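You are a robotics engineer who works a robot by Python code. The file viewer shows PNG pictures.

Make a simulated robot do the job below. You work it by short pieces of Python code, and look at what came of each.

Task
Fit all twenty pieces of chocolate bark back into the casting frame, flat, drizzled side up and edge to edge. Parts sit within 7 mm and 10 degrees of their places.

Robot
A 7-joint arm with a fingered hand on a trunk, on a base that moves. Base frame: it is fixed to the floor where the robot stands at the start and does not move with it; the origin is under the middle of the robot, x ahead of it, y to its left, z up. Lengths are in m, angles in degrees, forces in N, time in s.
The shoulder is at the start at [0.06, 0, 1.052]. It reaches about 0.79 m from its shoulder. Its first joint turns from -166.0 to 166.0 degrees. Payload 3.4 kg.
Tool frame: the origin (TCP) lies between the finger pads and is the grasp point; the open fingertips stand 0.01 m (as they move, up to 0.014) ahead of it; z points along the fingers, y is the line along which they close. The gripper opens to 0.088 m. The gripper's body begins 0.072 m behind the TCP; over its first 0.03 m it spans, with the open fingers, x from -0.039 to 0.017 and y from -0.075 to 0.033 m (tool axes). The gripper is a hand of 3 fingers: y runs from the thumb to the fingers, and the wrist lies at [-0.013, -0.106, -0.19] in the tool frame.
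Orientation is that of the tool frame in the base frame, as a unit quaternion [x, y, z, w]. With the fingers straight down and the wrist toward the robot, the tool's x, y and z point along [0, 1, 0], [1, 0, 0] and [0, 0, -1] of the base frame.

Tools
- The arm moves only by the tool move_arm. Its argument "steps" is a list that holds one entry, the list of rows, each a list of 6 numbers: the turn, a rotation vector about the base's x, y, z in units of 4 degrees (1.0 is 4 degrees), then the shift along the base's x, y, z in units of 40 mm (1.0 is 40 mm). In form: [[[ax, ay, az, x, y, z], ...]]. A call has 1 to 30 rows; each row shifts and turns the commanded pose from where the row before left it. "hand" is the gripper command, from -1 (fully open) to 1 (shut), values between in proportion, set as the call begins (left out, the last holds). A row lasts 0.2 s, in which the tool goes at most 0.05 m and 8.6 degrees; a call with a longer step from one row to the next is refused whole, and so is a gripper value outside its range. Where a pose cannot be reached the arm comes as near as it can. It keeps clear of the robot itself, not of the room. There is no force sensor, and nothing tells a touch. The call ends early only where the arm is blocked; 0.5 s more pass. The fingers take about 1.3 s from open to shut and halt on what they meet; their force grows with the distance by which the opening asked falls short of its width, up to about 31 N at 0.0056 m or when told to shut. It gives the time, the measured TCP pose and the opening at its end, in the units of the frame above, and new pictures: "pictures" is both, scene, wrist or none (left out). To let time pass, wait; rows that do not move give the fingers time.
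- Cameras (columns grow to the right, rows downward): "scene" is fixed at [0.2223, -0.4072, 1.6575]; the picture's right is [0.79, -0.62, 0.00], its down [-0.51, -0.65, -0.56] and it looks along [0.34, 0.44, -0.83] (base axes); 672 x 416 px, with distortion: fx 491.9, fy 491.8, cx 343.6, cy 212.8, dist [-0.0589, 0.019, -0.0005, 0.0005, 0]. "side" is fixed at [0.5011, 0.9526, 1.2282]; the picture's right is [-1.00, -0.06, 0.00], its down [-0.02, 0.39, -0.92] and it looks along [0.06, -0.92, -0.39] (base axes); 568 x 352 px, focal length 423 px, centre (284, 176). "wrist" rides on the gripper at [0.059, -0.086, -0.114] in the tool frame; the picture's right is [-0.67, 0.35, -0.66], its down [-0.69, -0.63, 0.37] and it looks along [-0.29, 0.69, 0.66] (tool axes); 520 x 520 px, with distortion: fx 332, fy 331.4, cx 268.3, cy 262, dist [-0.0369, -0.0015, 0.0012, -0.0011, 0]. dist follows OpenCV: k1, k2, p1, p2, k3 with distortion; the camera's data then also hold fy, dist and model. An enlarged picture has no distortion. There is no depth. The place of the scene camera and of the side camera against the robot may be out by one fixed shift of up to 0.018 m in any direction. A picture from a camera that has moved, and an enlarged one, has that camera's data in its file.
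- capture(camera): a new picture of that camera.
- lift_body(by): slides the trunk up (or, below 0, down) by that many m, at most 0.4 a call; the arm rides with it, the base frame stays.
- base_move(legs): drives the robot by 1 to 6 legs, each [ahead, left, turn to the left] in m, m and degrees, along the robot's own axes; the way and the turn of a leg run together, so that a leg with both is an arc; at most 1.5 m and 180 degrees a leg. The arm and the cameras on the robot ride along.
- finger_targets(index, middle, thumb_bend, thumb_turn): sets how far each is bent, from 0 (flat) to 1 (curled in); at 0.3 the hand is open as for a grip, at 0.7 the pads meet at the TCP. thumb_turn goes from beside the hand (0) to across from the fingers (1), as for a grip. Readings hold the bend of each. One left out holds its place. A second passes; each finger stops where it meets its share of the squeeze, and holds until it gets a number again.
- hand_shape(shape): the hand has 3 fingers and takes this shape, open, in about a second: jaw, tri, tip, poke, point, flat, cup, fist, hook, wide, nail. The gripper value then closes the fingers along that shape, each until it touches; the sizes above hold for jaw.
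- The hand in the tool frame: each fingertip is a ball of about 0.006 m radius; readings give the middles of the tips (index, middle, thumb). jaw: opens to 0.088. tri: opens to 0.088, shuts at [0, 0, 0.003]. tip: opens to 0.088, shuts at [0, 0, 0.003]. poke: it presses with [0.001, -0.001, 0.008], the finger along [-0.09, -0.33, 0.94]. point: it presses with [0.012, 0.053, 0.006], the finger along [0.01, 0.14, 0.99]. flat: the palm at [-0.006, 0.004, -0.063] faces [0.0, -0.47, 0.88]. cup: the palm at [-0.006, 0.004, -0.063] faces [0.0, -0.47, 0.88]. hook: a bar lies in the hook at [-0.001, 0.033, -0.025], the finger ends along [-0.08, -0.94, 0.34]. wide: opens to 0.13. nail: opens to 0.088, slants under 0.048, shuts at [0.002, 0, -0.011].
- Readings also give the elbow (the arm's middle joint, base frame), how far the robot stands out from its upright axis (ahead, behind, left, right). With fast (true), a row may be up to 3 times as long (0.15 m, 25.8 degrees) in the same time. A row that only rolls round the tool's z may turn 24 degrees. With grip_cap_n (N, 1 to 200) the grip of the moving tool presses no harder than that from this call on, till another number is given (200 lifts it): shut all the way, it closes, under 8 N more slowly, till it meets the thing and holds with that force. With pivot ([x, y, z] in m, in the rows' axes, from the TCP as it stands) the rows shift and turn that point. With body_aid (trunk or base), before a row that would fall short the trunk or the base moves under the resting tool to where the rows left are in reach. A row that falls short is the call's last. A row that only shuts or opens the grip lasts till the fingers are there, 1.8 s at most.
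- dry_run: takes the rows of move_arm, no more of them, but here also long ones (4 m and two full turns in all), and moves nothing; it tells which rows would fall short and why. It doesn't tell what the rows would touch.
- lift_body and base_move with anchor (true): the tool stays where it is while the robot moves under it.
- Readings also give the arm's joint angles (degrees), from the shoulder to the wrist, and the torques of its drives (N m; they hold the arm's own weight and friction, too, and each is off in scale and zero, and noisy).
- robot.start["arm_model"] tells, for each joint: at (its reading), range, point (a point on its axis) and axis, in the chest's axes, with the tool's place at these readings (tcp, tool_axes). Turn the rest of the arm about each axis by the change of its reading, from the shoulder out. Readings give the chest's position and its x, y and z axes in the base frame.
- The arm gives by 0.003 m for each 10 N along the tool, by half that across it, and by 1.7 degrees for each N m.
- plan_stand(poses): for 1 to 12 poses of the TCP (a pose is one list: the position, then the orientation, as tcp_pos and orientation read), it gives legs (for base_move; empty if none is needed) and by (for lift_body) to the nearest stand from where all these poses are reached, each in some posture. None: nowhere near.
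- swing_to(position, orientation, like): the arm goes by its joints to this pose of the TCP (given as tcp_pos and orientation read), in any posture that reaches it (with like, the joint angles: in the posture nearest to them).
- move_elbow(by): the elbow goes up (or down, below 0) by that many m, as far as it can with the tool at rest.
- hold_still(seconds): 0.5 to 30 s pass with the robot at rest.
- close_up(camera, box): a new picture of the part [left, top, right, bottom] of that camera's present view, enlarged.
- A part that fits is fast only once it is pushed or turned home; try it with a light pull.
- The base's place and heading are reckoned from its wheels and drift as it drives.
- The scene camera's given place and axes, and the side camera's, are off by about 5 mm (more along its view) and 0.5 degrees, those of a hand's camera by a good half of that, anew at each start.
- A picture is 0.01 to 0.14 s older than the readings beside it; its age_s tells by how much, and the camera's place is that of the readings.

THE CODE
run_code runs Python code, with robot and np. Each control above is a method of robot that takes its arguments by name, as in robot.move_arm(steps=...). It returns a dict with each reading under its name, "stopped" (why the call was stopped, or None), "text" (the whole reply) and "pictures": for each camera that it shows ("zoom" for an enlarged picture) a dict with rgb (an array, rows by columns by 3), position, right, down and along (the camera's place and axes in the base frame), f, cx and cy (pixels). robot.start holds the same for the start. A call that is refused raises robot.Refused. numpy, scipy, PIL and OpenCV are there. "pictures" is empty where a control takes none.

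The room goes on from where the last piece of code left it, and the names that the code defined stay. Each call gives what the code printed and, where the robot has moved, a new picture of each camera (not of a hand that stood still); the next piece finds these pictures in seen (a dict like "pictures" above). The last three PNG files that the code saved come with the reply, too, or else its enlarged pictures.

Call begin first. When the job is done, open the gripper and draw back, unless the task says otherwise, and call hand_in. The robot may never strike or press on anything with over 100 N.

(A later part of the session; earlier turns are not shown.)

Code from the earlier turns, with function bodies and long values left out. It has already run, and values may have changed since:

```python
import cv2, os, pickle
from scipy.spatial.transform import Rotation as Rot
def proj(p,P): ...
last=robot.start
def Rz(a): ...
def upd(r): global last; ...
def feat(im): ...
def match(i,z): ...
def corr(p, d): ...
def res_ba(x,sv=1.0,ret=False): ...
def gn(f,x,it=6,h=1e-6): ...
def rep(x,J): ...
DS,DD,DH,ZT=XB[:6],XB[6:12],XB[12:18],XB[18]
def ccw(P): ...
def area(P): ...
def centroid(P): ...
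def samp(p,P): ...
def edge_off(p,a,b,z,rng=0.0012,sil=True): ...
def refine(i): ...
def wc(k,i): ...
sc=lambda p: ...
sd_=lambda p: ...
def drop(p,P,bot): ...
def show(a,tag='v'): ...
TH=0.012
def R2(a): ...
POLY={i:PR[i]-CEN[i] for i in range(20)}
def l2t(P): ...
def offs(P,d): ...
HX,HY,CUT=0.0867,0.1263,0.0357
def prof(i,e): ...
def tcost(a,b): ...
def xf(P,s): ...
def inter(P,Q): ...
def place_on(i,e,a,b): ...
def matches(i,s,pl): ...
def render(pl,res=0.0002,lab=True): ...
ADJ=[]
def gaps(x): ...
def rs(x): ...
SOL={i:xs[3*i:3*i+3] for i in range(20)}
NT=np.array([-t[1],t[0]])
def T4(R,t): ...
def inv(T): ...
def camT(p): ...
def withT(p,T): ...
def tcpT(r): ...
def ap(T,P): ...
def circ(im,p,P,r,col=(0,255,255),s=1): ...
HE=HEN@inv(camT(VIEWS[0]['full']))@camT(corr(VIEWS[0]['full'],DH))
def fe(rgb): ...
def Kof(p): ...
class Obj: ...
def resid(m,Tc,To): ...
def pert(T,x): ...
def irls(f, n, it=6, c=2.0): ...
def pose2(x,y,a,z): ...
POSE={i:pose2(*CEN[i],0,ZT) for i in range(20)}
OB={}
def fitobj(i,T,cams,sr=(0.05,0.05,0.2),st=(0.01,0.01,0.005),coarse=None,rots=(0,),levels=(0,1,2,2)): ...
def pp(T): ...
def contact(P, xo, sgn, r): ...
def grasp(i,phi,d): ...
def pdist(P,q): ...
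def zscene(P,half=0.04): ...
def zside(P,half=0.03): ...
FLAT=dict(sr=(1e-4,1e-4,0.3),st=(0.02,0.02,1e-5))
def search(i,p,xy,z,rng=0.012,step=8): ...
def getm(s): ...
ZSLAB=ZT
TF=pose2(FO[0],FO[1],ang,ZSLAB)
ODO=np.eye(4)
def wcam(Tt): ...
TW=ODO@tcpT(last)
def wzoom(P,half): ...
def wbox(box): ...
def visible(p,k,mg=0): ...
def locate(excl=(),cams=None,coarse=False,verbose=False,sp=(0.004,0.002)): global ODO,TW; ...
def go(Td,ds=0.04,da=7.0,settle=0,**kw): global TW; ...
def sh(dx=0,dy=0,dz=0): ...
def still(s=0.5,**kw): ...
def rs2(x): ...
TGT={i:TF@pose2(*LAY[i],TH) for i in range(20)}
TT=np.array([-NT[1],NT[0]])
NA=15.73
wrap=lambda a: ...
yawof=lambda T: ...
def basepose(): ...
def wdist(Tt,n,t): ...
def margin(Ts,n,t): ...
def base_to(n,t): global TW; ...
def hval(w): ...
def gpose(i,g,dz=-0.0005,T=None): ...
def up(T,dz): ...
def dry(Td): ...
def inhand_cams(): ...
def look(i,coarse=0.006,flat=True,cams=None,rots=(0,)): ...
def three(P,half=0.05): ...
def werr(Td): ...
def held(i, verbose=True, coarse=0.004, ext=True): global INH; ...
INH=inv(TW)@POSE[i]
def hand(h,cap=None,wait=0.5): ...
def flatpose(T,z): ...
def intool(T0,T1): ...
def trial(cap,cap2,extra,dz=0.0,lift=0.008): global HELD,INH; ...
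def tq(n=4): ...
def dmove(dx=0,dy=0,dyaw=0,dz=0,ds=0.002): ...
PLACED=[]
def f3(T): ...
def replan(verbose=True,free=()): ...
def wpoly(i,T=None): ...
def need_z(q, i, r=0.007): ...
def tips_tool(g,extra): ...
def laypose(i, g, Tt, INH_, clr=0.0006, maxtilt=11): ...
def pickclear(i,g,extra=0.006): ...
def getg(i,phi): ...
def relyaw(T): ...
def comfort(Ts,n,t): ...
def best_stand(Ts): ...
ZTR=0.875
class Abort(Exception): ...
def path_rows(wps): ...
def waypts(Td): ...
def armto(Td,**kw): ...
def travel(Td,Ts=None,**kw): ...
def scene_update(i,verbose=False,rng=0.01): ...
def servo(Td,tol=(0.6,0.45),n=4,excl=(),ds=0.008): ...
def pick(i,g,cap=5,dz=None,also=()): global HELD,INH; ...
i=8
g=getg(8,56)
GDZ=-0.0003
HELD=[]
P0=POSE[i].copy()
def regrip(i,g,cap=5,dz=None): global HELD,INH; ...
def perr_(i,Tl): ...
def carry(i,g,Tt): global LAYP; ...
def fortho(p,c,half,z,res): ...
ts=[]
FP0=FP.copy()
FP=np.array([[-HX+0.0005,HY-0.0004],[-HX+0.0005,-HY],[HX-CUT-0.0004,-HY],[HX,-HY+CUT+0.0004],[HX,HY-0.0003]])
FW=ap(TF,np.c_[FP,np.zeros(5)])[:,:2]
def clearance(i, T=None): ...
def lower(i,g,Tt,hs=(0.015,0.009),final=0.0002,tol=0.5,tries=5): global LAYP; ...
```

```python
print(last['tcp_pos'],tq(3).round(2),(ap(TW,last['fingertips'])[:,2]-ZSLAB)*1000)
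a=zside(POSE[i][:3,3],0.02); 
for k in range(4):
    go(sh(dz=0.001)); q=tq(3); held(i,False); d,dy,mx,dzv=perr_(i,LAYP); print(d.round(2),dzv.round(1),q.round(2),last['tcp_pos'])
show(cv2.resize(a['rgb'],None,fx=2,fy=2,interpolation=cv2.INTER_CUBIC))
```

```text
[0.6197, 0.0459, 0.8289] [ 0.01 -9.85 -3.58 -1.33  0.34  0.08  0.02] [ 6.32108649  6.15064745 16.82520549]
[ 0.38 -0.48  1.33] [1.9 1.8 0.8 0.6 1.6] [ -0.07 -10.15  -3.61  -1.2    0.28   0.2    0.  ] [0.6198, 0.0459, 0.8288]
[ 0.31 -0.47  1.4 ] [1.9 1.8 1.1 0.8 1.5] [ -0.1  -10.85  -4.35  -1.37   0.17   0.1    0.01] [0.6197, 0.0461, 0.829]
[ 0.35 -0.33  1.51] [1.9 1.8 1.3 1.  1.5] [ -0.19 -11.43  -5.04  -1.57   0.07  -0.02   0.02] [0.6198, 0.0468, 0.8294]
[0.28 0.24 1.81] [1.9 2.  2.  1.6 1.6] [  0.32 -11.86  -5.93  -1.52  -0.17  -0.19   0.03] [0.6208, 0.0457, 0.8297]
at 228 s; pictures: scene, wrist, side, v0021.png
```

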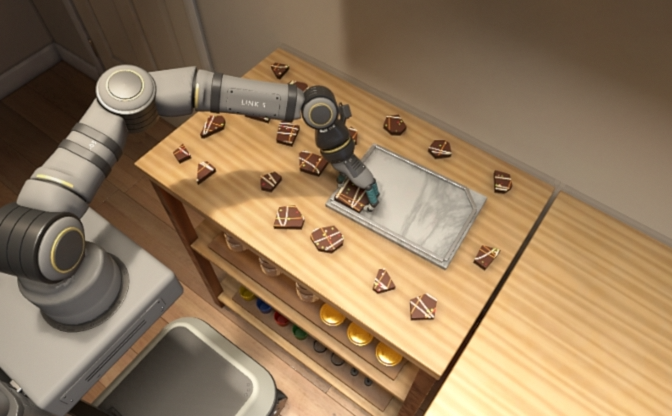

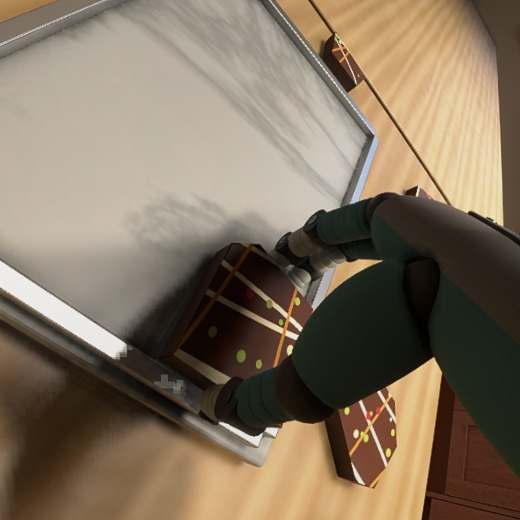

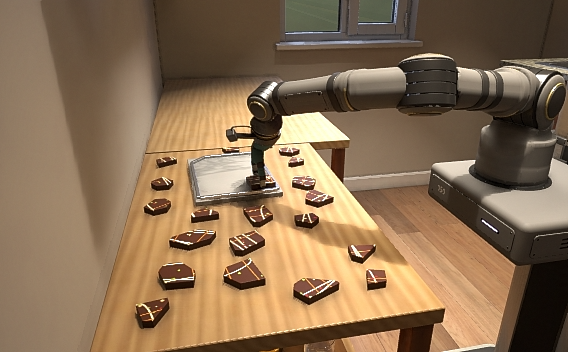

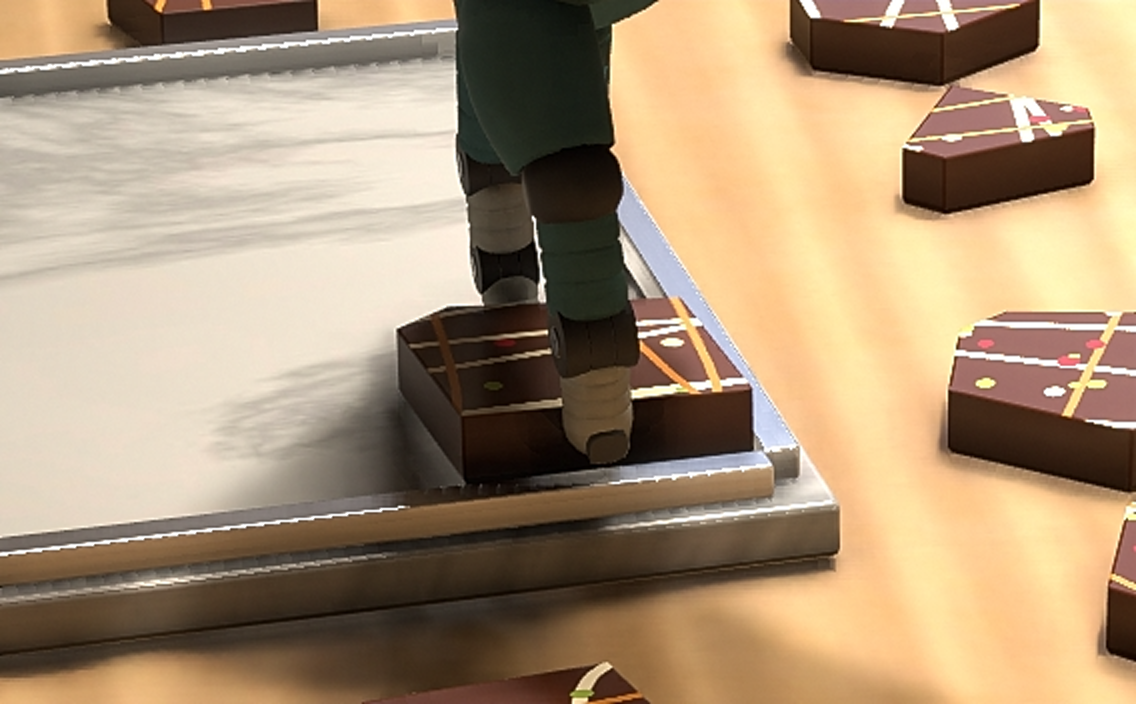

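```python
print('piece',pp(POSE[i])); print('plan ',pp(LAYP)); print('TW z axis',np.degrees(TW[:2,2]).round(2),TW[:3,3].round(4)); Tr=ODO@tcpT(last); print('reading',np.degrees(Tr[:2,2]).round(2),Tr[:3,3].round(4))
print('tips tool',last['fingertips'],last['opening']); print('tips in piece',(ap(inv(INH),last['fingertips'])*1000).round(1))
print('bottom z',((ap(POSE[i],np.c_[POLY[i],np.full(5,-TH)])[:,2]-ZSLAB)*1000).round(1))
li=locate(excl=[i],verbose=True)
show(three(POSE[i][:3,3],0.07))
```

```text
piece xyz [619.4  42.4 831.3] yaw -131.78 tilt [ 0.82 -5.03]
plan  xyz [619.2  42.2 829.5] yaw -131.61 tilt [ 1.23 -4.84]
TW z axis [-3.44  7.07] [0.6194 0.0429 0.8296]
reading [-3.5   7.18] [0.6194 0.0429 0.8296]
tips tool [[0.0067, 0.0375, 0.0029], [-0.0068, 0.0356, 0.0037], [0.0005, -0.0359, 0.0024]] 0.0609
tips in piece [[ 15.6  34.2  -6.6]
 [ 25.6  25.   -6.8]
 [-21.  -29.6  -2.5]]
bottom z [1.9 3.1 7.9 7.1 1.9]
loc [-0.03  0.03  0.05] [ 0.01 -0.    0.01] sd [0.09 0.12 0.13] med 0.026 [(19, 52), ('m', 180)]
at 228 s; pictures: v0022.png
```

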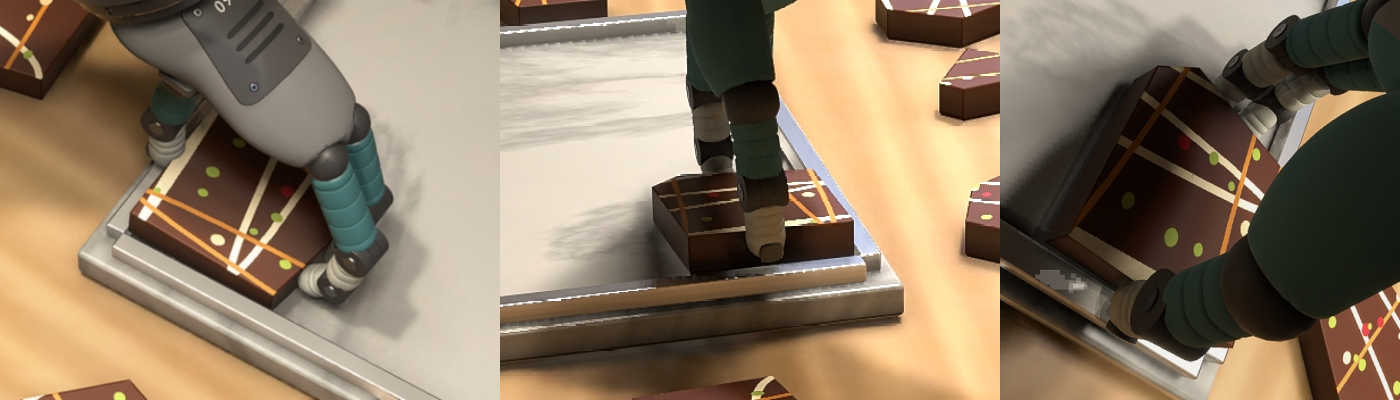

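```python
def awaydir(i,Tt,m=0.0015):
    # offset (up to m) that gives the most room from walls and placed pieces
    best=(-9,np.zeros(2))
    for rr in (0,m/2,m):
        for a in (np.radians(np.arange(0,360,15)) if rr else [0]):
            d=rr*np.array([np.cos(a),np.sin(a)]); c=clearance(i,T4(Tt[:3,:3],Tt[:3,3]+np.r_[d,0])); c=min(list(c.values())+[3.0])-rr*100
            if c>best[0]: best=(c,d)
    return best[1]
def shift(T,d): return T4(T[:3,:3],T[:3,3]+np.r_[d,[0]*(3-len(d))])
def step_to(i,Tl,tag='',jig=False,ds=0.004):
    if jig: go(sh(dz=0.0012))
    go(Tl@inv(INH),ds=ds,da=3); still(); T,inf=held(i,False); d,dy,mx,dzv=perr_(i,Tl); c=clearance(i)
    if VERB: print(f' {tag}: err {d.round(1)} yaw {dy:.1f} dz {dzv.min():.1f}..{dzv.max():.1f} n {inf["n"]}',c)
    if dzv.max()-dzv.min()>3.5: raise Abort('piece tilted in the grip')
    return d,mx,dzv,min(list(c.values())+[6])
VERB=True
def release(i,g,extra=0.004):
    global HELD
    P0=POSE[i].copy(); hand(hval(g['w']+extra)); HELD=[]; go(sh(dz=0.025),ds=0.005); still()
    return P0
def survey(ids=None,wrist=True,verbose=True,sr=0.05):
    # six-axis pose of pieces in the frame from all cameras
    ids=PLACED if ids is None else ids; out={}
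    for j in ids:
        cams=[zscene(POSE[j][:3,3]),zside(POSE[j][:3,3])]
        if wrist and visible(withT(dict(f=900,cx=260*2.7,cy=260*2.7,rgb=np.zeros((1400,1400,1))),TW@HE),j): cams.append(wzoom(POSE[j][:3,3],0.045))
        sc_=[OB[j].coarse(p,POSE[j],0.005,(-4,0,4)) for p in cams]; s_,T=max(sc_,key=lambda t:t[0]); 
        T,inf=fitobj(j,T,cams,sr=(sr,sr,0.2),levels=(0,0,1,2,2))
        if sum(n>=10 for n in inf['n'])<1: print('  cannot see',j); continue
        zt=(ap(T,np.c_[POLY[j],np.zeros(len(POLY[j]))])[:,2]-ZSLAB-TH)*1000; flat=np.abs(zt).max()<0.9
        mv=np.linalg.norm(T[:2,3]-POSE[j][:2,3])*1000
        if flat: T,_=fitobj(j,flatpose(T,ZSLAB+TH),cams,levels=(2,),**FLAT)
        POSE[j]=T; out[j]=flat; e=f3(T)-SOL[j]
        if verbose or not flat or mv>0.3: print(f'  piece {j}: moved {mv:.1f} top z {zt.min():.1f}..{zt.max():.1f} off place {(e[:2]*1000).round(1)} {wrap(np.degrees(e[2])):.1f} n {inf["n"]}',clearance(j))
    return out
def finish(i,g,Tt):
    P0=release(i,g); POSE[i]=flatpose(Tt,ZSLAB+TH); locate(excl=[i])
    if i not in PLACED: PLACED.append(i)
    ok=survey([i]); near=[j for j in PLACED if j!=i and any({i,j}=={a,b} for a,e,b,f in ADJ)]
    ok.update(survey(near,verbose=False)); replan(); return ok
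a,h,LAYP=laypose(i,g,TGT[i],INH,clr=0.0); print(a,h)
d=awaydir(i,TGT[i]); print(d)
step_to(i,shift(POSE[i],np.r_[d,0.001]),'away')
step_to(i,shift(LAYP,d),'low')
for k in range(4):
    e,mx,dzv,c=step_to(i,LAYP,'in',jig=k>0)
    if mx<0.55: break
finish(i,g,TGT[i])
show(three(POSE[i][:3,3],0.07))
```

```text
-2.0 0.002150426073691647
[ 0.00129904 -0.00075   ]
 away: err [ 0.4 -0.  -0.6] yaw -0.0 dz -0.9..-0.3 n [72, 95, 63] {'wall': 2.0}
 low: err [ 0.  -0.7 -0.2] yaw -0.2 dz -0.3..-0.0 n [71, 98, 71] {'wall': 1.6}
 in: err [ 0.6 -0.5 -0.4] yaw 0.3 dz -0.5..-0.2 n [71, 98, 70] {'wall': 1.2}
 in: err [-0.1 -0.2 -0.4] yaw -0.1 dz -0.5..-0.3 n [74, 102, 74] {'wall': 0.7}
  piece 8: moved 0.2 top z 2.0..2.0 off place [-0.4  0.3] -0.1 n [132, 111, 98] {'wall': 0.8}
clearance ahead 5:0.6 7:1.0 9:0.9 18:1.2 4:1.0 10:0.8 2:0.9 3:0.8 1:0.7 19:1.0 0:1.0 6:0.8 12:0.9 14:1.2 15:1.0 11:1.3 16:1.3 17:1.3 13:1.4
at 238 s; pictures: scene, wrist, side, v0023.png
```

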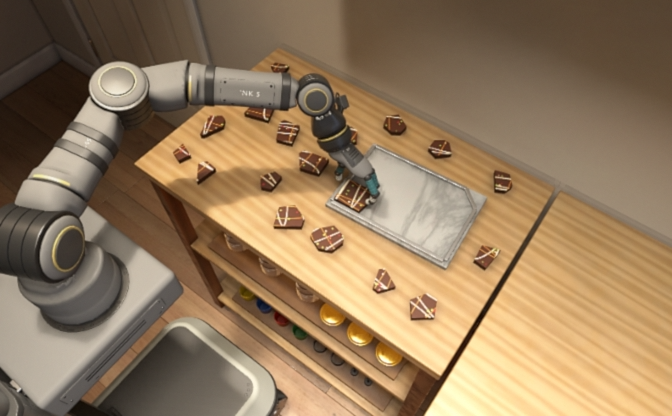

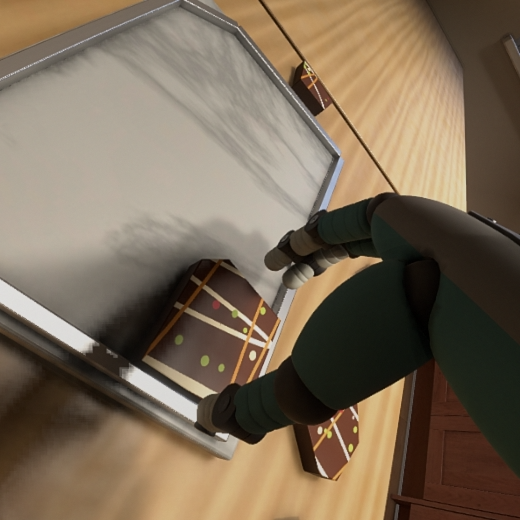

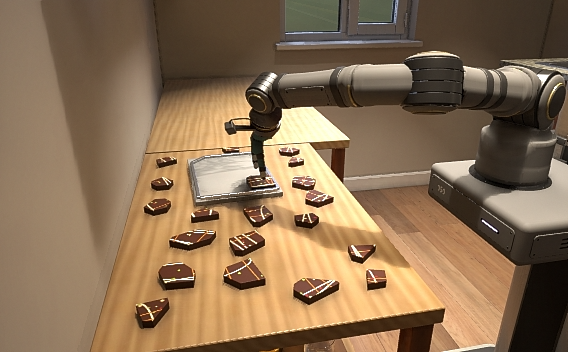

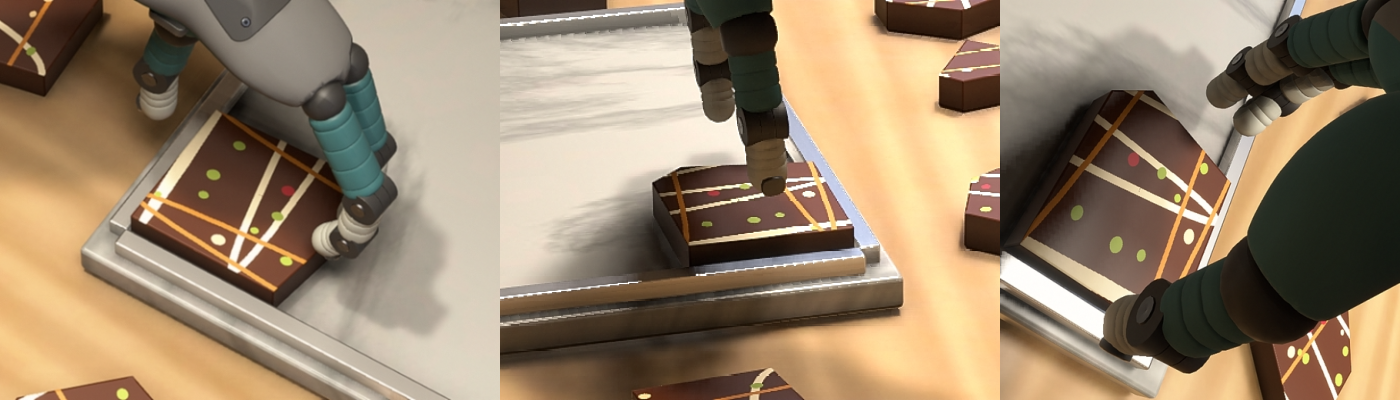

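```python
TH=0.014; ZTAB=ZT-TH
survey([8]); replan()
def place(i,g,Tt=None,final=0.0002,away=0.0015,fin=True):
    global LAYP
    Tt=TGT[i] if Tt is None else Tt
    a,h,LAYP=laypose(i,g,Tt,INH); d=awaydir(i,LAYP,away)
    B=np.c_[POLY[i],np.full(len(POLY[i]),-TH)]; zlow=ap(LAYP,B)[:,2].min()-ZSLAB
    near=any(j!='wall' for j in clearance(i,LAYP)); top=(TH if near else 0.007)+0.0018-zlow
    step_to(i,shift(LAYP,np.r_[d,top+0.004]),'high')
    room=min(list(clearance(i,shift(LAYP,d)).values())+[6])
    for k in range(6):
        e,mx,dzv,c=step_to(i,shift(LAYP,np.r_[d,top]),'over',jig=k>0)
        if c>min(1.3,room-0.35-0.04*k) : break
    else: raise Abort('could not line up')
    a,h,LAYP=laypose(i,g,Tt,INH)
    # straight down, no sideways change
    go(sh(dz=LAYP[2,3]+0.0012-POSE[i][2,3]),ds=0.003); still(); T,inf=held(i,False); e,dy,mx,dzv=perr_(i,shift(LAYP,np.r_[d,0.0012]))
    if VERB: print(f' down: err {e.round(1)} yaw {dy:.1f} dz {dzv.min():.1f}..{dzv.max():.1f}',clearance(i))
    if dzv.max()-dzv.min()>3.0 or dzv.min()>1.5: raise Abort('caught on the way down')
    for k in range(5):
        e,mx,dzv,c=step_to(i,up(LAYP,final),'in',jig=k>0)
        if mx<0.5+0.08*k: break
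    if fin: return finish(i,g,Tt)
def elbow_ok():
    global TW
    if last['elbow'][2]<1.15:
        upd(robot.move_elbow(by=0.12)); still(); print('elbow',last['elbow'],last['joint angles'])
def job(i,phi):
    g=getg(i,phi); replan(False); go(sh(dz=max(0.001,ZTR-TW[2,3]))); elbow_ok()
    Tq=gpose(i,g,GDZ,TGT[i]); Gp=gpose(i,g,GDZ)
    also=[Tq,up(Tq,0.05)] if best_stand([Gp,up(Gp,0.06),Tq,up(Tq,0.05)])[2]>0.3 else []
    pick(i,g,also=also); carry(i,g,TGT[i]); return place(i,g)
job(5,30)
show(three(POSE[5][:3,3],0.07))
```

```text
piece 8: moved 0.1 top z -0.1..0.0 off place [-0.3  0.3] -0.1 n [133, 111, 103] {'wall': 0.8}
clearance ahead 5:0.6 7:1.0 9:0.9 18:1.2 4:1.0 10:0.8 2:0.9 3:0.8 1:0.7 19:1.0 0:1.0 6:0.8 12:0.9 14:1.2 15:1.0 11:1.3 16:1.3 17:1.3 13:1.4
elbow [0.3147, 0.1452, 1.2136] [13.3, 44.9, -4.7, 77.9, -35.3, 56.5, 94.3]
pick 5: seen off 0.0, servo [-0.28  0.08 -0.19] x1, opening 0.0538 (w 0.0588), grip shift tool x 0.23 y -1.50 yaw 0.75
  lifted 12.3 tilt [-0.5  1. ] n [75, 63, 82]/105 tips below top [4.  3.5 2.5]
held: slip xyz [-0.  -0.1  0.2] yaw 0.21 tilt [0.13 0.17] [66, 71, 41] / 105 sd [0.02 0.01 0.01] med 0.062 | loc (array([-0.01,  0.  ,  0.02]), array([0.07, 0.03, 0.06]))
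lay tilt -4.0 lift 0.0 [10.8, 56.4, -6.5, 61.7, -32.6, 58.3, 95.4]
 high: err [ 0.1 -0.5 -0.5] yaw 0.1 dz -0.6..-0.4 n [65, 71, 37] {8: 1.9, 'wall': 2.6}
 over: err [ 0.5  0.7 -0.1] yaw 0.0 dz -0.3..0.1 n [67, 73, 38] {8: 2.7, 'wall': 1.7}
 down: err [0.  0.4 0.4] yaw 0.1 dz 0.3..0.6 {8: 2.1, 'wall': 1.7}
 in: err [ 0.4  0.2 -0.1] yaw 0.1 dz -0.3..0.1 n [68, 75, 41] {8: 1.8, 'wall': 0.7}
  piece 5: moved 0.5 top z -0.0..0.0 off place [0.5 0.1] -0.4 n [89, 81, 75] {8: 1.6, 'wall': 1.0}
clearance ahead 7:1.0 9:0.8 18:1.1 4:1.0 10:0.8 2:0.9 3:0.7 1:0.7 19:1.0 0:1.0 6:0.8 12:0.9 14:1.2 15:1.0 11:1.2 16:1.3 17:1.3 13:1.2
at 269 s; pictures: scene, wrist, side, v0024.png
```

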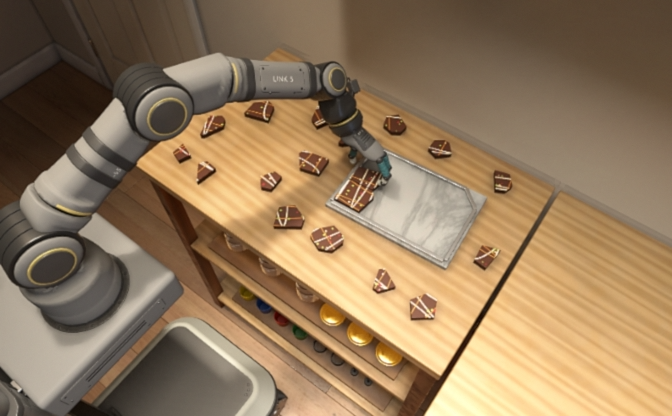

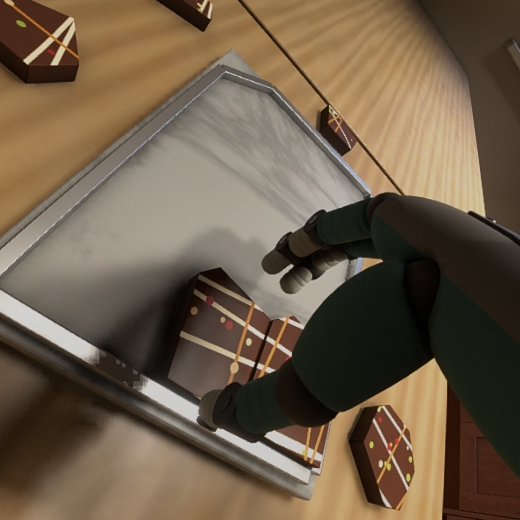

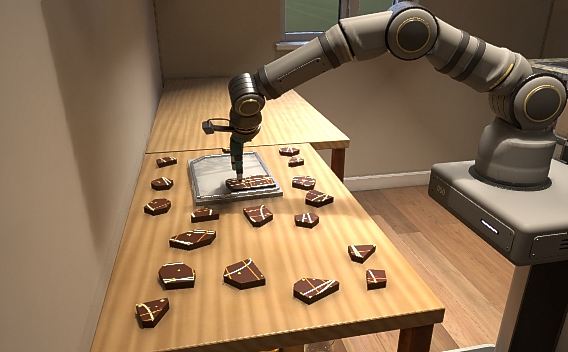

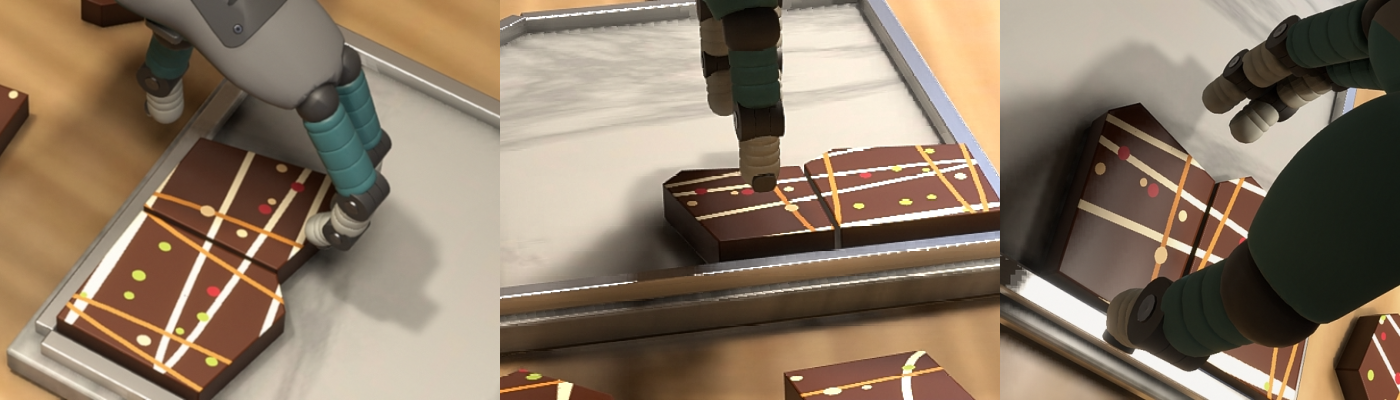

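```python
ORDER=[8,5,7,9,18,4,10,2,3,19,1,0,6,12,14,15,11,16,17,13]
NEED={i:0.00045 for i in range(20)}; NEED.update({18:0.001,3:0.0009,12:0.001,1:0.0006,14:0.0006,15:0.0006,11:0.0006,16:0.0007,17:0.0008,13:0.0018})
replan()
for i_,ph in ((7,-90),(9,-98)): g_=getg(i_,ph); print(i_,g_['angs'].round(),g_['mg'],g_['d'],g_['du'])
job(7,-90)
show(three(POSE[7][:3,3],0.07))
```

```text
clearance ahead 7:0.7 9:0.6 18:1.2 4:0.6 10:0.6 2:0.7 3:1.0 19:0.8 1:0.7 0:0.8 6:0.6 12:1.0 14:1.0 15:0.8 11:1.0 16:1.0 17:1.2 13:1.5
7 [-17.  -4.  -4.] 0.005058989495784549 0.0 0.0009411216170185158
9 [17. 16. 16.] 0.004798494227728786 0.002 -0.004303562954034661
base [ 0.079  0.405 15.808] (array([ 2.95, -0.13,  0.69]), np.float64(0.047), 9)
pick 7: seen off 0.1, servo [ 0.37 -0.05 -0.31] x1, opening 0.0283 (w 0.0337), grip shift tool x 0.26 y -1.09 yaw -0.66
  lifted 11.6 tilt [-1.6 -0.1] n [21, 1, 14]/32 tips below top [3.8 3.2 3.5]
base [ 0.136  0.158 16.472] (array([-0.99,  3.27,  0.8 ]), np.float64(0.033), 8)
held: slip xyz [ 0.6  0.3 -0.3] yaw -1.44 tilt [2.8  0.01] [23, 4, 24] / 32 sd [0.02 0.03 0.02] med 0.034 | loc (array([-0., -0.,  0.]), array([0.03, 0.03, 0.04]))
lay tilt 5.0 lift 0.0 [67.7, 68.7, 58.3, 72.4, -40.2, 28.1, -27.2]
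 high: err [ 0.7  0.3 -0.2] yaw 0.1 dz -0.3..-0.2 n [24, 1, 27] {'wall': 1.3}
 over: err [-0.3  0.6  0.1] yaw 0.1 dz 0.0..0.1 n [24, 1, 26] {'wall': 1.2}
 over: err [ 0.1 -0.7  0.5] yaw 0.1 dz 0.5..0.6 n [24, 1, 26] {'wall': 2.1}
 down: err [-0.  -1.3  0.3] yaw 0.0 dz 0.2..0.3 {'wall': 2.4}
 in: err [ 0.   0.  -0.1] yaw -0.0 dz -0.2..0.0 n [23, 1, 26] {'wall': 0.8}
  piece 7: moved 0.8 top z -0.0..0.1 off place [0.3 0.6] 0.2 n [5, 29, 24] {'wall': 0.7}
clearance ahead 9:0.6 18:1.0 4:0.6 10:0.6 2:0.7 3:1.0 19:0.8 1:0.7 0:0.8 6:0.6 12:1.0 14:1.0 15:0.8 11:1.0 16:1.0 17:1.2 13:1.5
at 306 s; pictures: scene, wrist, side, v0025.png
```

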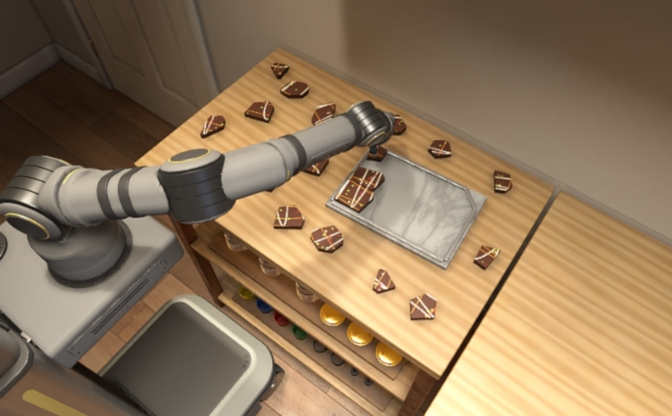

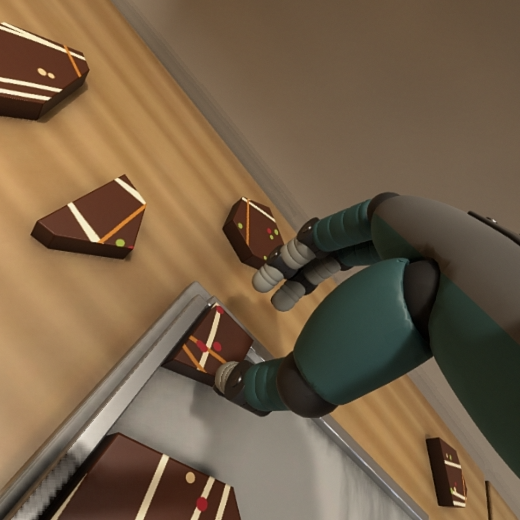

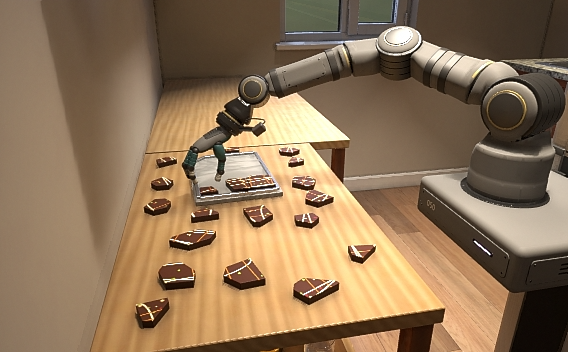

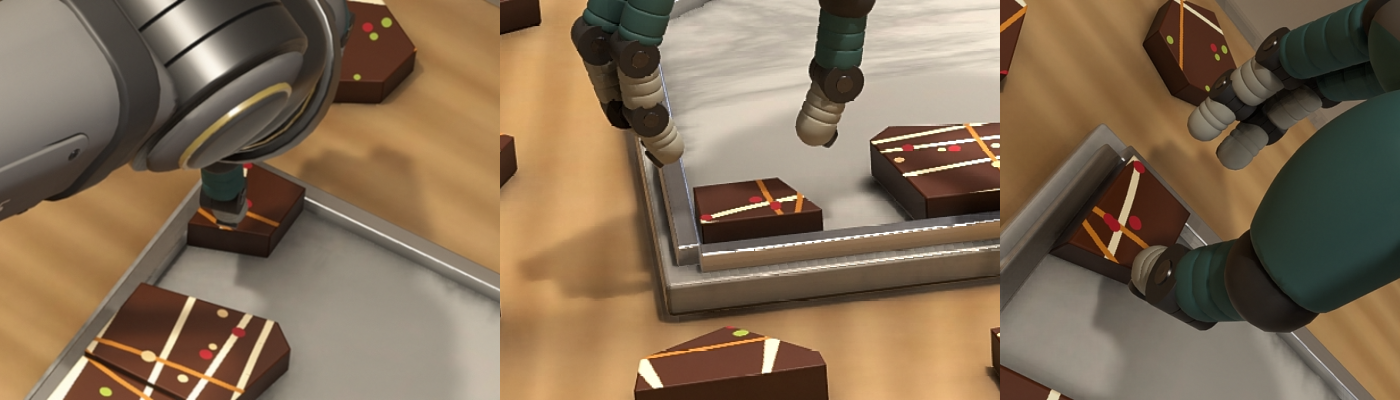

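```python
job(9,-98)
show(three(POSE[9][:3,3],0.07))
```

```text
elbow [0.3493, 0.1026, 1.1781] [45.6, 53.9, 17.1, 67.4, 29.9, 33.8, -68.3]
base [ 0.106  0.407 16.193] (array([ 1.95, -1.84, -0.55]), np.float64(0.043), 8)
pick 9: seen off 0.2, servo [0.04 0.16 0.43] x1, opening 0.0335 (w 0.0371), grip shift tool x -1.04 y -1.04 yaw 0.65
  lifted 11.4 tilt [-1.4  0.4] n [20, 2, 8]/39 tips below top [3.1 2.2 2.1]
base [ 0.134  0.151 16.041] (array([-2.12,  3.01,  0.27]), np.float64(0.034), 9)
held: slip xyz [-0.6  0.1 -0.3] yaw -0.19 tilt [ 1.43 -0.83] [28, 31, 34] / 39 sd [0.02 0.02 0.01] med 0.034 | loc (array([-0., -0., -0.]), array([0.05, 0.04, 0.09]))
lay tilt 3.5 lift 0.0 [35.8, 52.0, 4.8, 72.1, 27.4, 18.7, -44.3]
 high: err [0.2 0.5 0.2] yaw -0.1 dz 0.2..0.3 n [28, 29, 34] {7: 1.9, 'wall': 1.6}
 over: err [0.2 0.5 0.3] yaw -0.1 dz 0.2..0.3 n [28, 28, 34] {7: 1.9, 'wall': 1.6}
 down: err [-0.5  0.5 -0.3] yaw -0.7 dz -0.3..-0.2 {7: 1.6, 'wall': 2.1}
 in: err [-0.1 -0.3  0.3] yaw 0.2 dz 0.0..0.6 n [28, 28, 34] {7: 1.9, 'wall': 0.9}
  piece 9: moved 0.6 top z -0.1..0.1 off place [ 0.5 -0.4] 0.3 n [35, 38, 34] {7: 1.9, 'wall': 1.2}
clearance ahead 18:0.9 4:0.6 10:0.6 2:0.7 3:1.0 19:0.8 1:0.7 0:0.8 6:0.6 12:0.9 14:1.0 15:0.8 11:1.0 16:1.0 17:1.2 13:1.5
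at 345 s; pictures: scene, wrist, side, v0026.png
```

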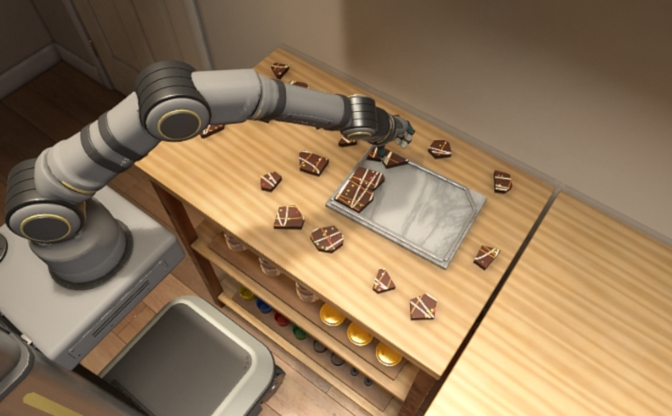

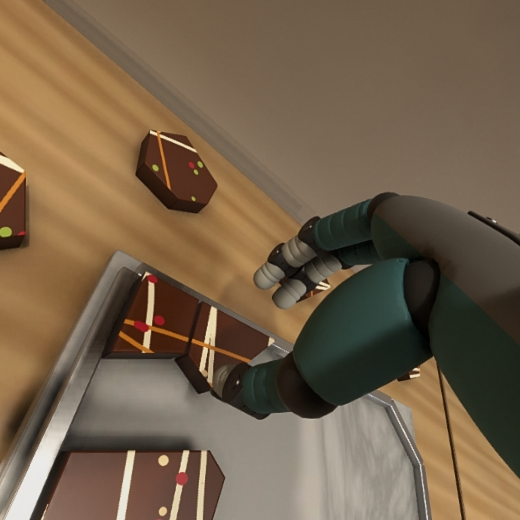

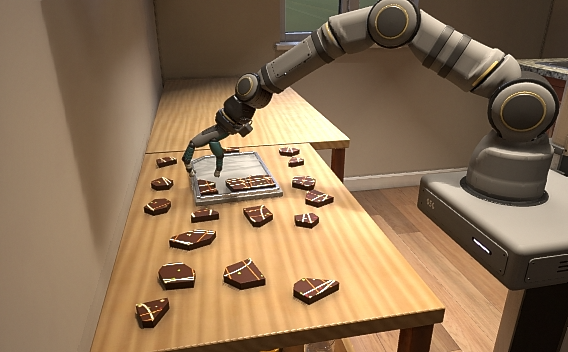

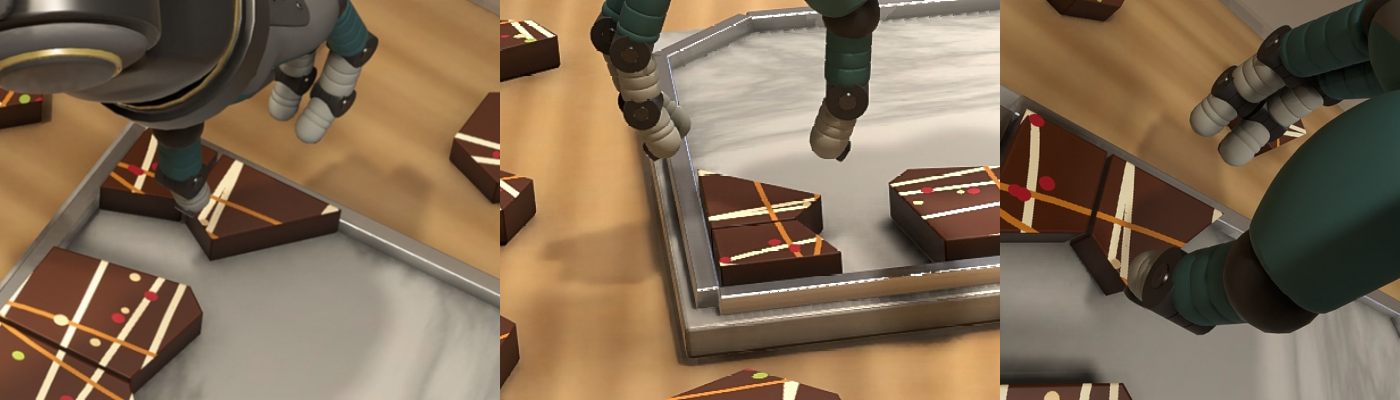

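```python
_gpose0=gpose
def gpose(i,g,dz=-0.0005,T=None):
    G_=_gpose0(i,g,dz,T)
    if g.get('lean') and T is None:
        a,az=g['lean']; u=R2(np.radians(az+NA))[:,0]; ax=np.cross([0,0,-1.],np.r_[u,0])
        G_=T4(Rot.from_rotvec(ax*np.radians(a)).as_matrix()@G_[:3,:3],G_[:3,3])
        zt=ap(G_,tips_tool(g,0))[:,2]; G_=up(G_,POSE[i][2,3]-0.0026-zt.max())
    return G_
def ntpose(n,t,yaw,z): return T4(Rz(yaw),np.r_[n*NT+t*TT,z])
def setdown(i,g,Tt):
    global HELD
    Tq=Tt@inv(INH); travel(up(Tq,0.045),[Tq,up(Tq,0.05)]); go(up(Tq,0.02),ds=0.015); still(); locate(excl=[i],coarse=True); held(i,False)
    tp=ap(Tt@inv(INH),np.vstack([tips_tool(g,e) for e in (0,0.005)])); c=min(q[2]-need_z(q[:2],i) for q in tp)
    if c<-0.0005: raise Abort(f'fingers would touch {c}')
    step_to(i,up(Tt,0.004),'high'); step_to(i,up(Tt,0.0001),'set',ds=0.002)
    P0=release(i,g,0.006); locate(excl=[i]); POSE[i]=flatpose(P0,Tt[2,3]); T,inf=look(i); print('set down, shift',intool(POSE[i],T),inf['n']); POSE[i]=T
def restage(i,g,n,t,ry,z):
    go(sh(dz=max(0.001,ZTR-TW[2,3]))); elbow_ok(); pick(i,g); setdown(i,g,ntpose(n,t,NA+ry-g['phi'],z))
g=dict(getg(18,-42),lean=(5.5,-14)); Gp=gpose(18,g,GDZ); print(wdist(Gp,0.135,-0.195),wdist(up(Gp,0.06),0.135,-0.195),(ZT-ap(Gp,tips_tool(g,0))[:,2])*1000,best_stand([Gp,up(Gp,0.06)]))
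restage(18,g,0.66,-0.25,-40,ZSLAB+TH)
show(three(POSE[18][:3,3],0.07))
```

```text
0.5625999063301308 0.559592089475238 [2.6        3.46848654 6.01519078] (np.float64(0.135), np.float64(-0.195), np.float64(-0.19199812660261495))
base [ 0.133 -0.191 16.134] (array([ 0.4 , -0.03,  0.04]), np.float64(0.036), 11)
locate: nothing seen
locate: nothing seen
pick 18: seen off 0.5, servo [-0.36  0.3   0.42] x1, opening 0.0295 (w 0.0340), grip shift tool x -0.47 y -0.29 yaw -0.38
locate: nothing seen
  lifted 12.0 tilt [-1.8  1.2] n [35, 52, 21]/52 tips below top [2.7 3.6 4.4]
base [ 0.075 -0.189 16.026] (array([ 3.23,  0.46, -0.25]), np.float64(0.031), 8)
 high: err [-0.9  0.7  0.2] yaw -0.1 dz 0.1..0.3 n [34, 46, 40] {}
 set: err [ 0.1 -0.2 -0.1] yaw 0.1 dz -0.1..-0.0 n [34, 46, 40] {}
set down, shift tool x 0.59 y -0.13 yaw -0.32 [35]
at 376 s; pictures: scene, wrist, side, v0027.png
```

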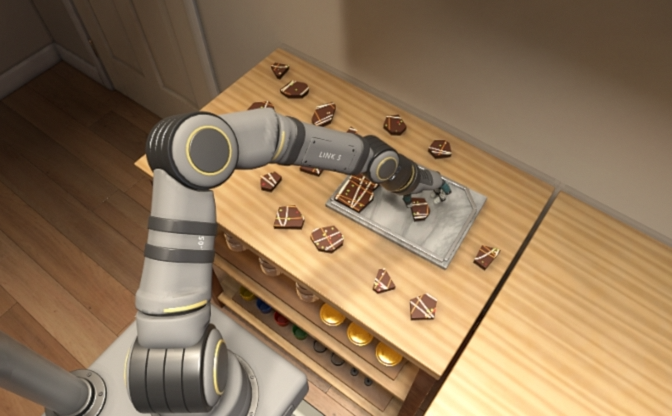

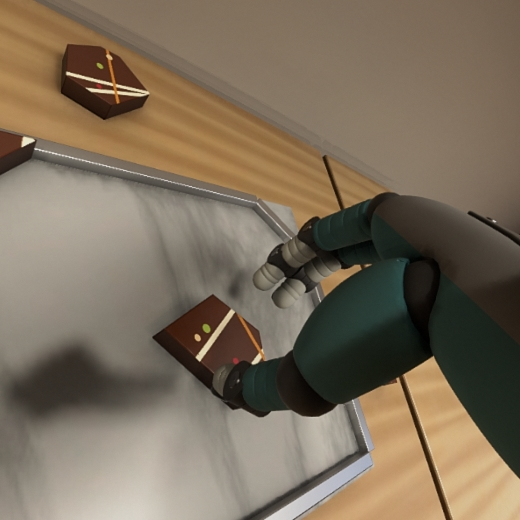

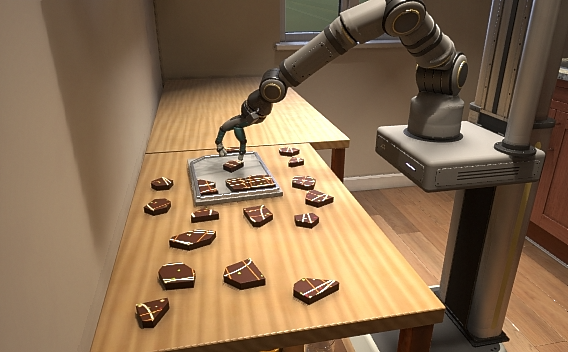

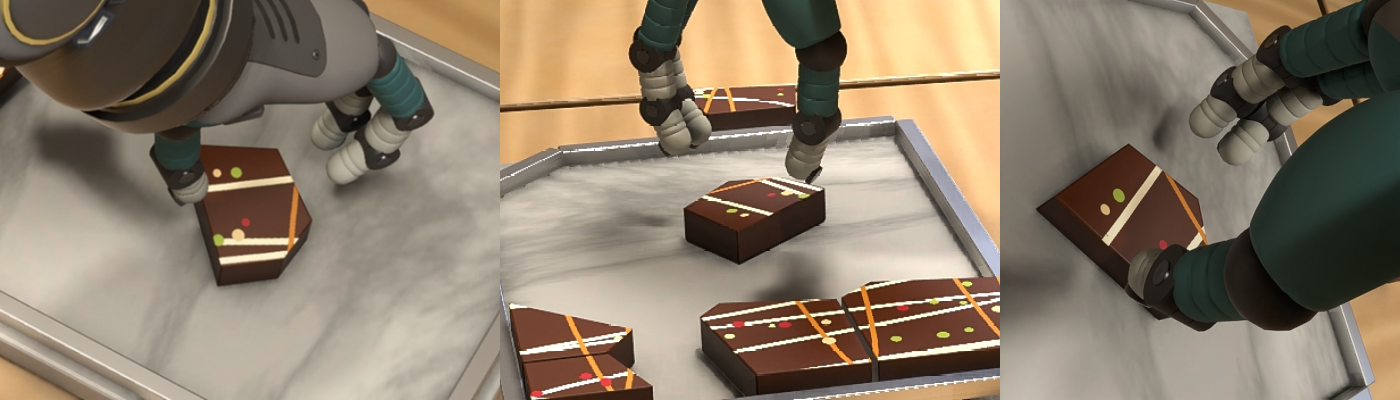

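```python
def awaydir(i,Tt,m=0.004):
    best=(-9,np.zeros(2))
    for rr in np.linspace(0,m,5):
        for a in (np.radians(np.arange(0,360,6)) if rr else [0]):
            d=rr*np.array([np.cos(a),np.sin(a)]); c=clearance(i,T4(Tt[:3,:3],Tt[:3,3]+np.r_[d,0])); c=min(list(c.values())+[2.2])-rr*40
            if c>best[0]: best=(c,d)
    return best[1]
def job(i,phi,away=0.004,g=None):
    g=getg(i,phi) if g is None else g; replan(False); go(sh(dz=max(0.001,ZTR-TW[2,3]))); elbow_ok()
    Tq=gpose(i,g,GDZ,TGT[i]); Gp=gpose(i,g,GDZ)
    also=[Tq,up(Tq,0.05)] if best_stand([Gp,up(Gp,0.06),Tq,up(Tq,0.05)])[2]>0.3 else []
    pick(i,g,also=also); carry(i,g,TGT[i]); return place(i,g,away=away)
job(18,36,away=0.006)
show(three(POSE[18][:3,3],0.07))
```

```text
base [ 0.135 -0.195 15.858] (array([-0.5 , -0.72,  0.93]), np.float64(0.024), 11)
pick 18: seen off 0.2, servo [ 0.05 -0.42 -0.27] x3, opening 0.0463 (w 0.0485), grip shift tool x 0.05 y -3.72 yaw 1.48
  lifted 12.5 tilt [ 0.6 -0.1] n [35, 0, 40]/52 tips below top [4.3 4.3 4.4]
held: slip xyz [ 0.1  0.1 -0.1] yaw 0.06 tilt [ 0.02 -0.07] [40, 50, 10] / 52 sd [0.02 0.02 0.02] med 0.027 | loc (array([ 0., -0.,  0.]), array([0.01, 0.02, 0.03]))
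lay tilt 4.5 lift 0.0 [26.0, 66.6, 43.8, 60.5, 2.1, 67.9, -100.4]
 high: err [ 0.2 -0.9 -0.1] yaw -0.0 dz -0.1..-0.1 n [40, 48, 10] {5: 0.6, 7: 1.6, 9: 0.7, 'wall': 2.3}
 over: err [-0.3  0.1 -0.1] yaw -0.0 dz -0.2..-0.1 n [40, 48, 9] {5: 0.7, 7: 1.3, 9: 1.4, 'wall': 1.2}
 down: err [-0.6  0.6  0.2] yaw -0.0 dz 0.1..0.2 {5: 0.6, 7: 1.2, 9: 1.9, 'wall': 0.6}
 in: err [ 0.3 -0.7  0.3] yaw -0.1 dz 0.1..0.5 n [40, 45, 9] {5: 0.8, 7: 1.3, 9: 0.6, 'wall': 2.2}
 in: err [ 0.1  0.4 -0.2] yaw 0.0 dz -0.3..-0.1 n [40, 45, 8] {5: 1.2, 7: 0.8, 9: 1.1, 'wall': 1.1}
  piece 18: moved 0.5 top z -0.0..-0.0 off place [0.4 0.7] -0.9 n [34, 36, 42] {5: 1.2, 7: 0.7, 9: 1.3, 'wall': 0.6}
clearance ahead 4:0.6 10:0.6 2:0.7 3:1.0 19:0.8 1:0.7 0:0.8 6:0.6 12:0.9 14:1.0 15:0.8 11:1.0 16:1.0 17:1.2 13:1.5
at 410 s; pictures: scene, wrist, side, v0028.png
```

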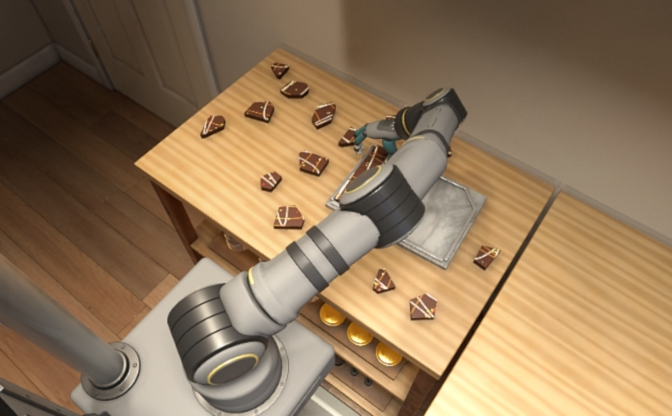

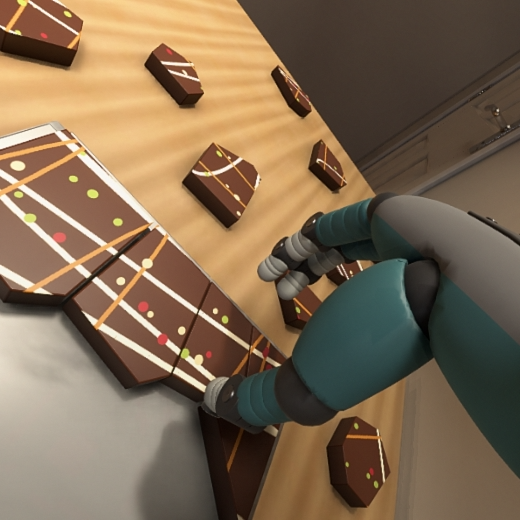

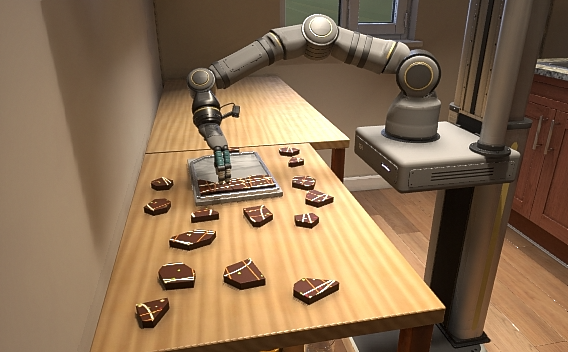

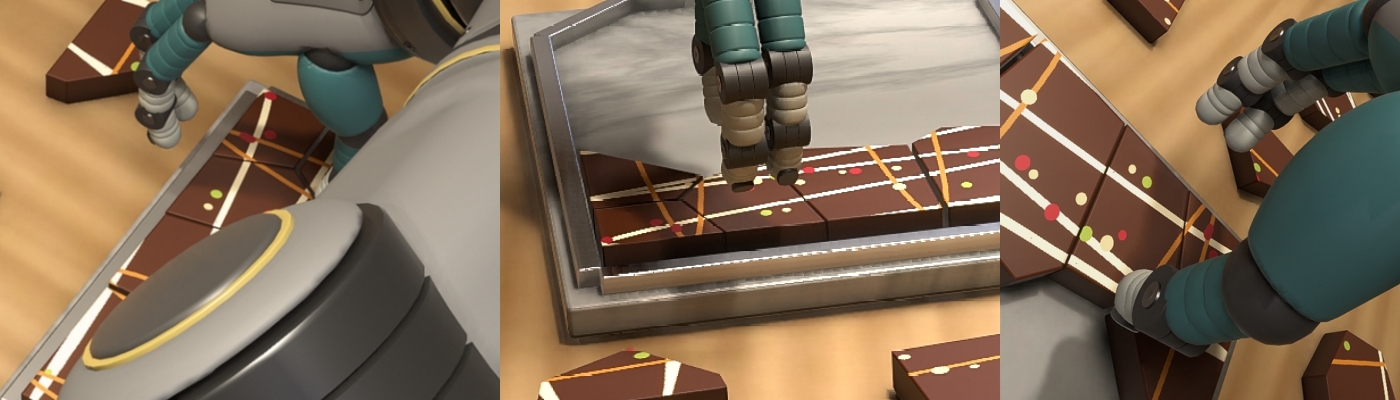

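```python
laypose.__defaults__=(0.0006,13)
job(4,134)
show(three(POSE[4][:3,3],0.07))
```

```text
elbow [0.4877, -0.1325, 1.1554] [18.3, 59.5, 27.8, 60.4, 18.7, 70.7, -106.4]
base [ 0.137 -0.018 15.776] (array([ 0.22, -0.8 , -0.67]), np.float64(0.037), 10)
locate: nothing seen
locate: nothing seen
pick 4: seen off 0.5, servo [-0.36  0.06  0.2 ] x1, opening 0.039 (w 0.0426), grip shift tool x 0.08 y -0.47 yaw 0.56
locate: nothing seen
  lifted 11.9 tilt [-1.  -0.8] n [56, 0, 32]/75 tips below top [2.4 3.4 2.6]
held: slip xyz [-0.2 -0.3 -0.5] yaw -0.15 tilt [ 0.12 -0.67] [58, 63, 25] / 75 sd [0.01 0.01 0.01] med 0.037 | loc (array([-0.  , -0.01, -0.  ]), array([0.04, 0.02, 0.04]))
lay tilt -12.0 lift 0.0 [-25.0, 64.5, -61.1, 75.4, 37.0, 54.2, 51.4]
 high: err [-0.6  0.4  0.4] yaw 0.1 dz 0.2..0.5 n [59, 62, 18] {5: 1.6, 9: 2.8, 18: 3.8, 'wall': 2.7}
 over: err [-0.2  0.1 -0.5] yaw 0.1 dz -0.7..-0.4 n [60, 61, 19] {5: 2.0, 9: 2.9, 18: 4.2, 'wall': 2.4}
 down: err [-0.1  0.1  0.7] yaw 0.2 dz 0.4..1.0 {5: 2.0, 9: 2.9, 18: 4.2, 'wall': 2.4}
 in: err [-0.2  0.   0.2] yaw -0.4 dz -0.0..0.3 n [60, 62, 33] {5: 2.5, 9: 1.3, 18: 3.4, 'wall': 0.9}
  piece 4: moved 1.1 top z -0.1..-0.0 off place [ 0.9 -1.9] 0.3 n [72, 75, 60] {5: 2.5, 9: 1.8, 18: 3.6, 'wall': 0.9}
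clearance ahead 10:0.6 2:0.7 3:0.8 19:0.8 1:0.7 0:0.8 6:0.6 12:0.9 14:1.0 15:0.8 11:1.0 16:0.9 17:1.2 13:1.3
at 445 s; pictures: scene, wrist, side, v0029.png
```

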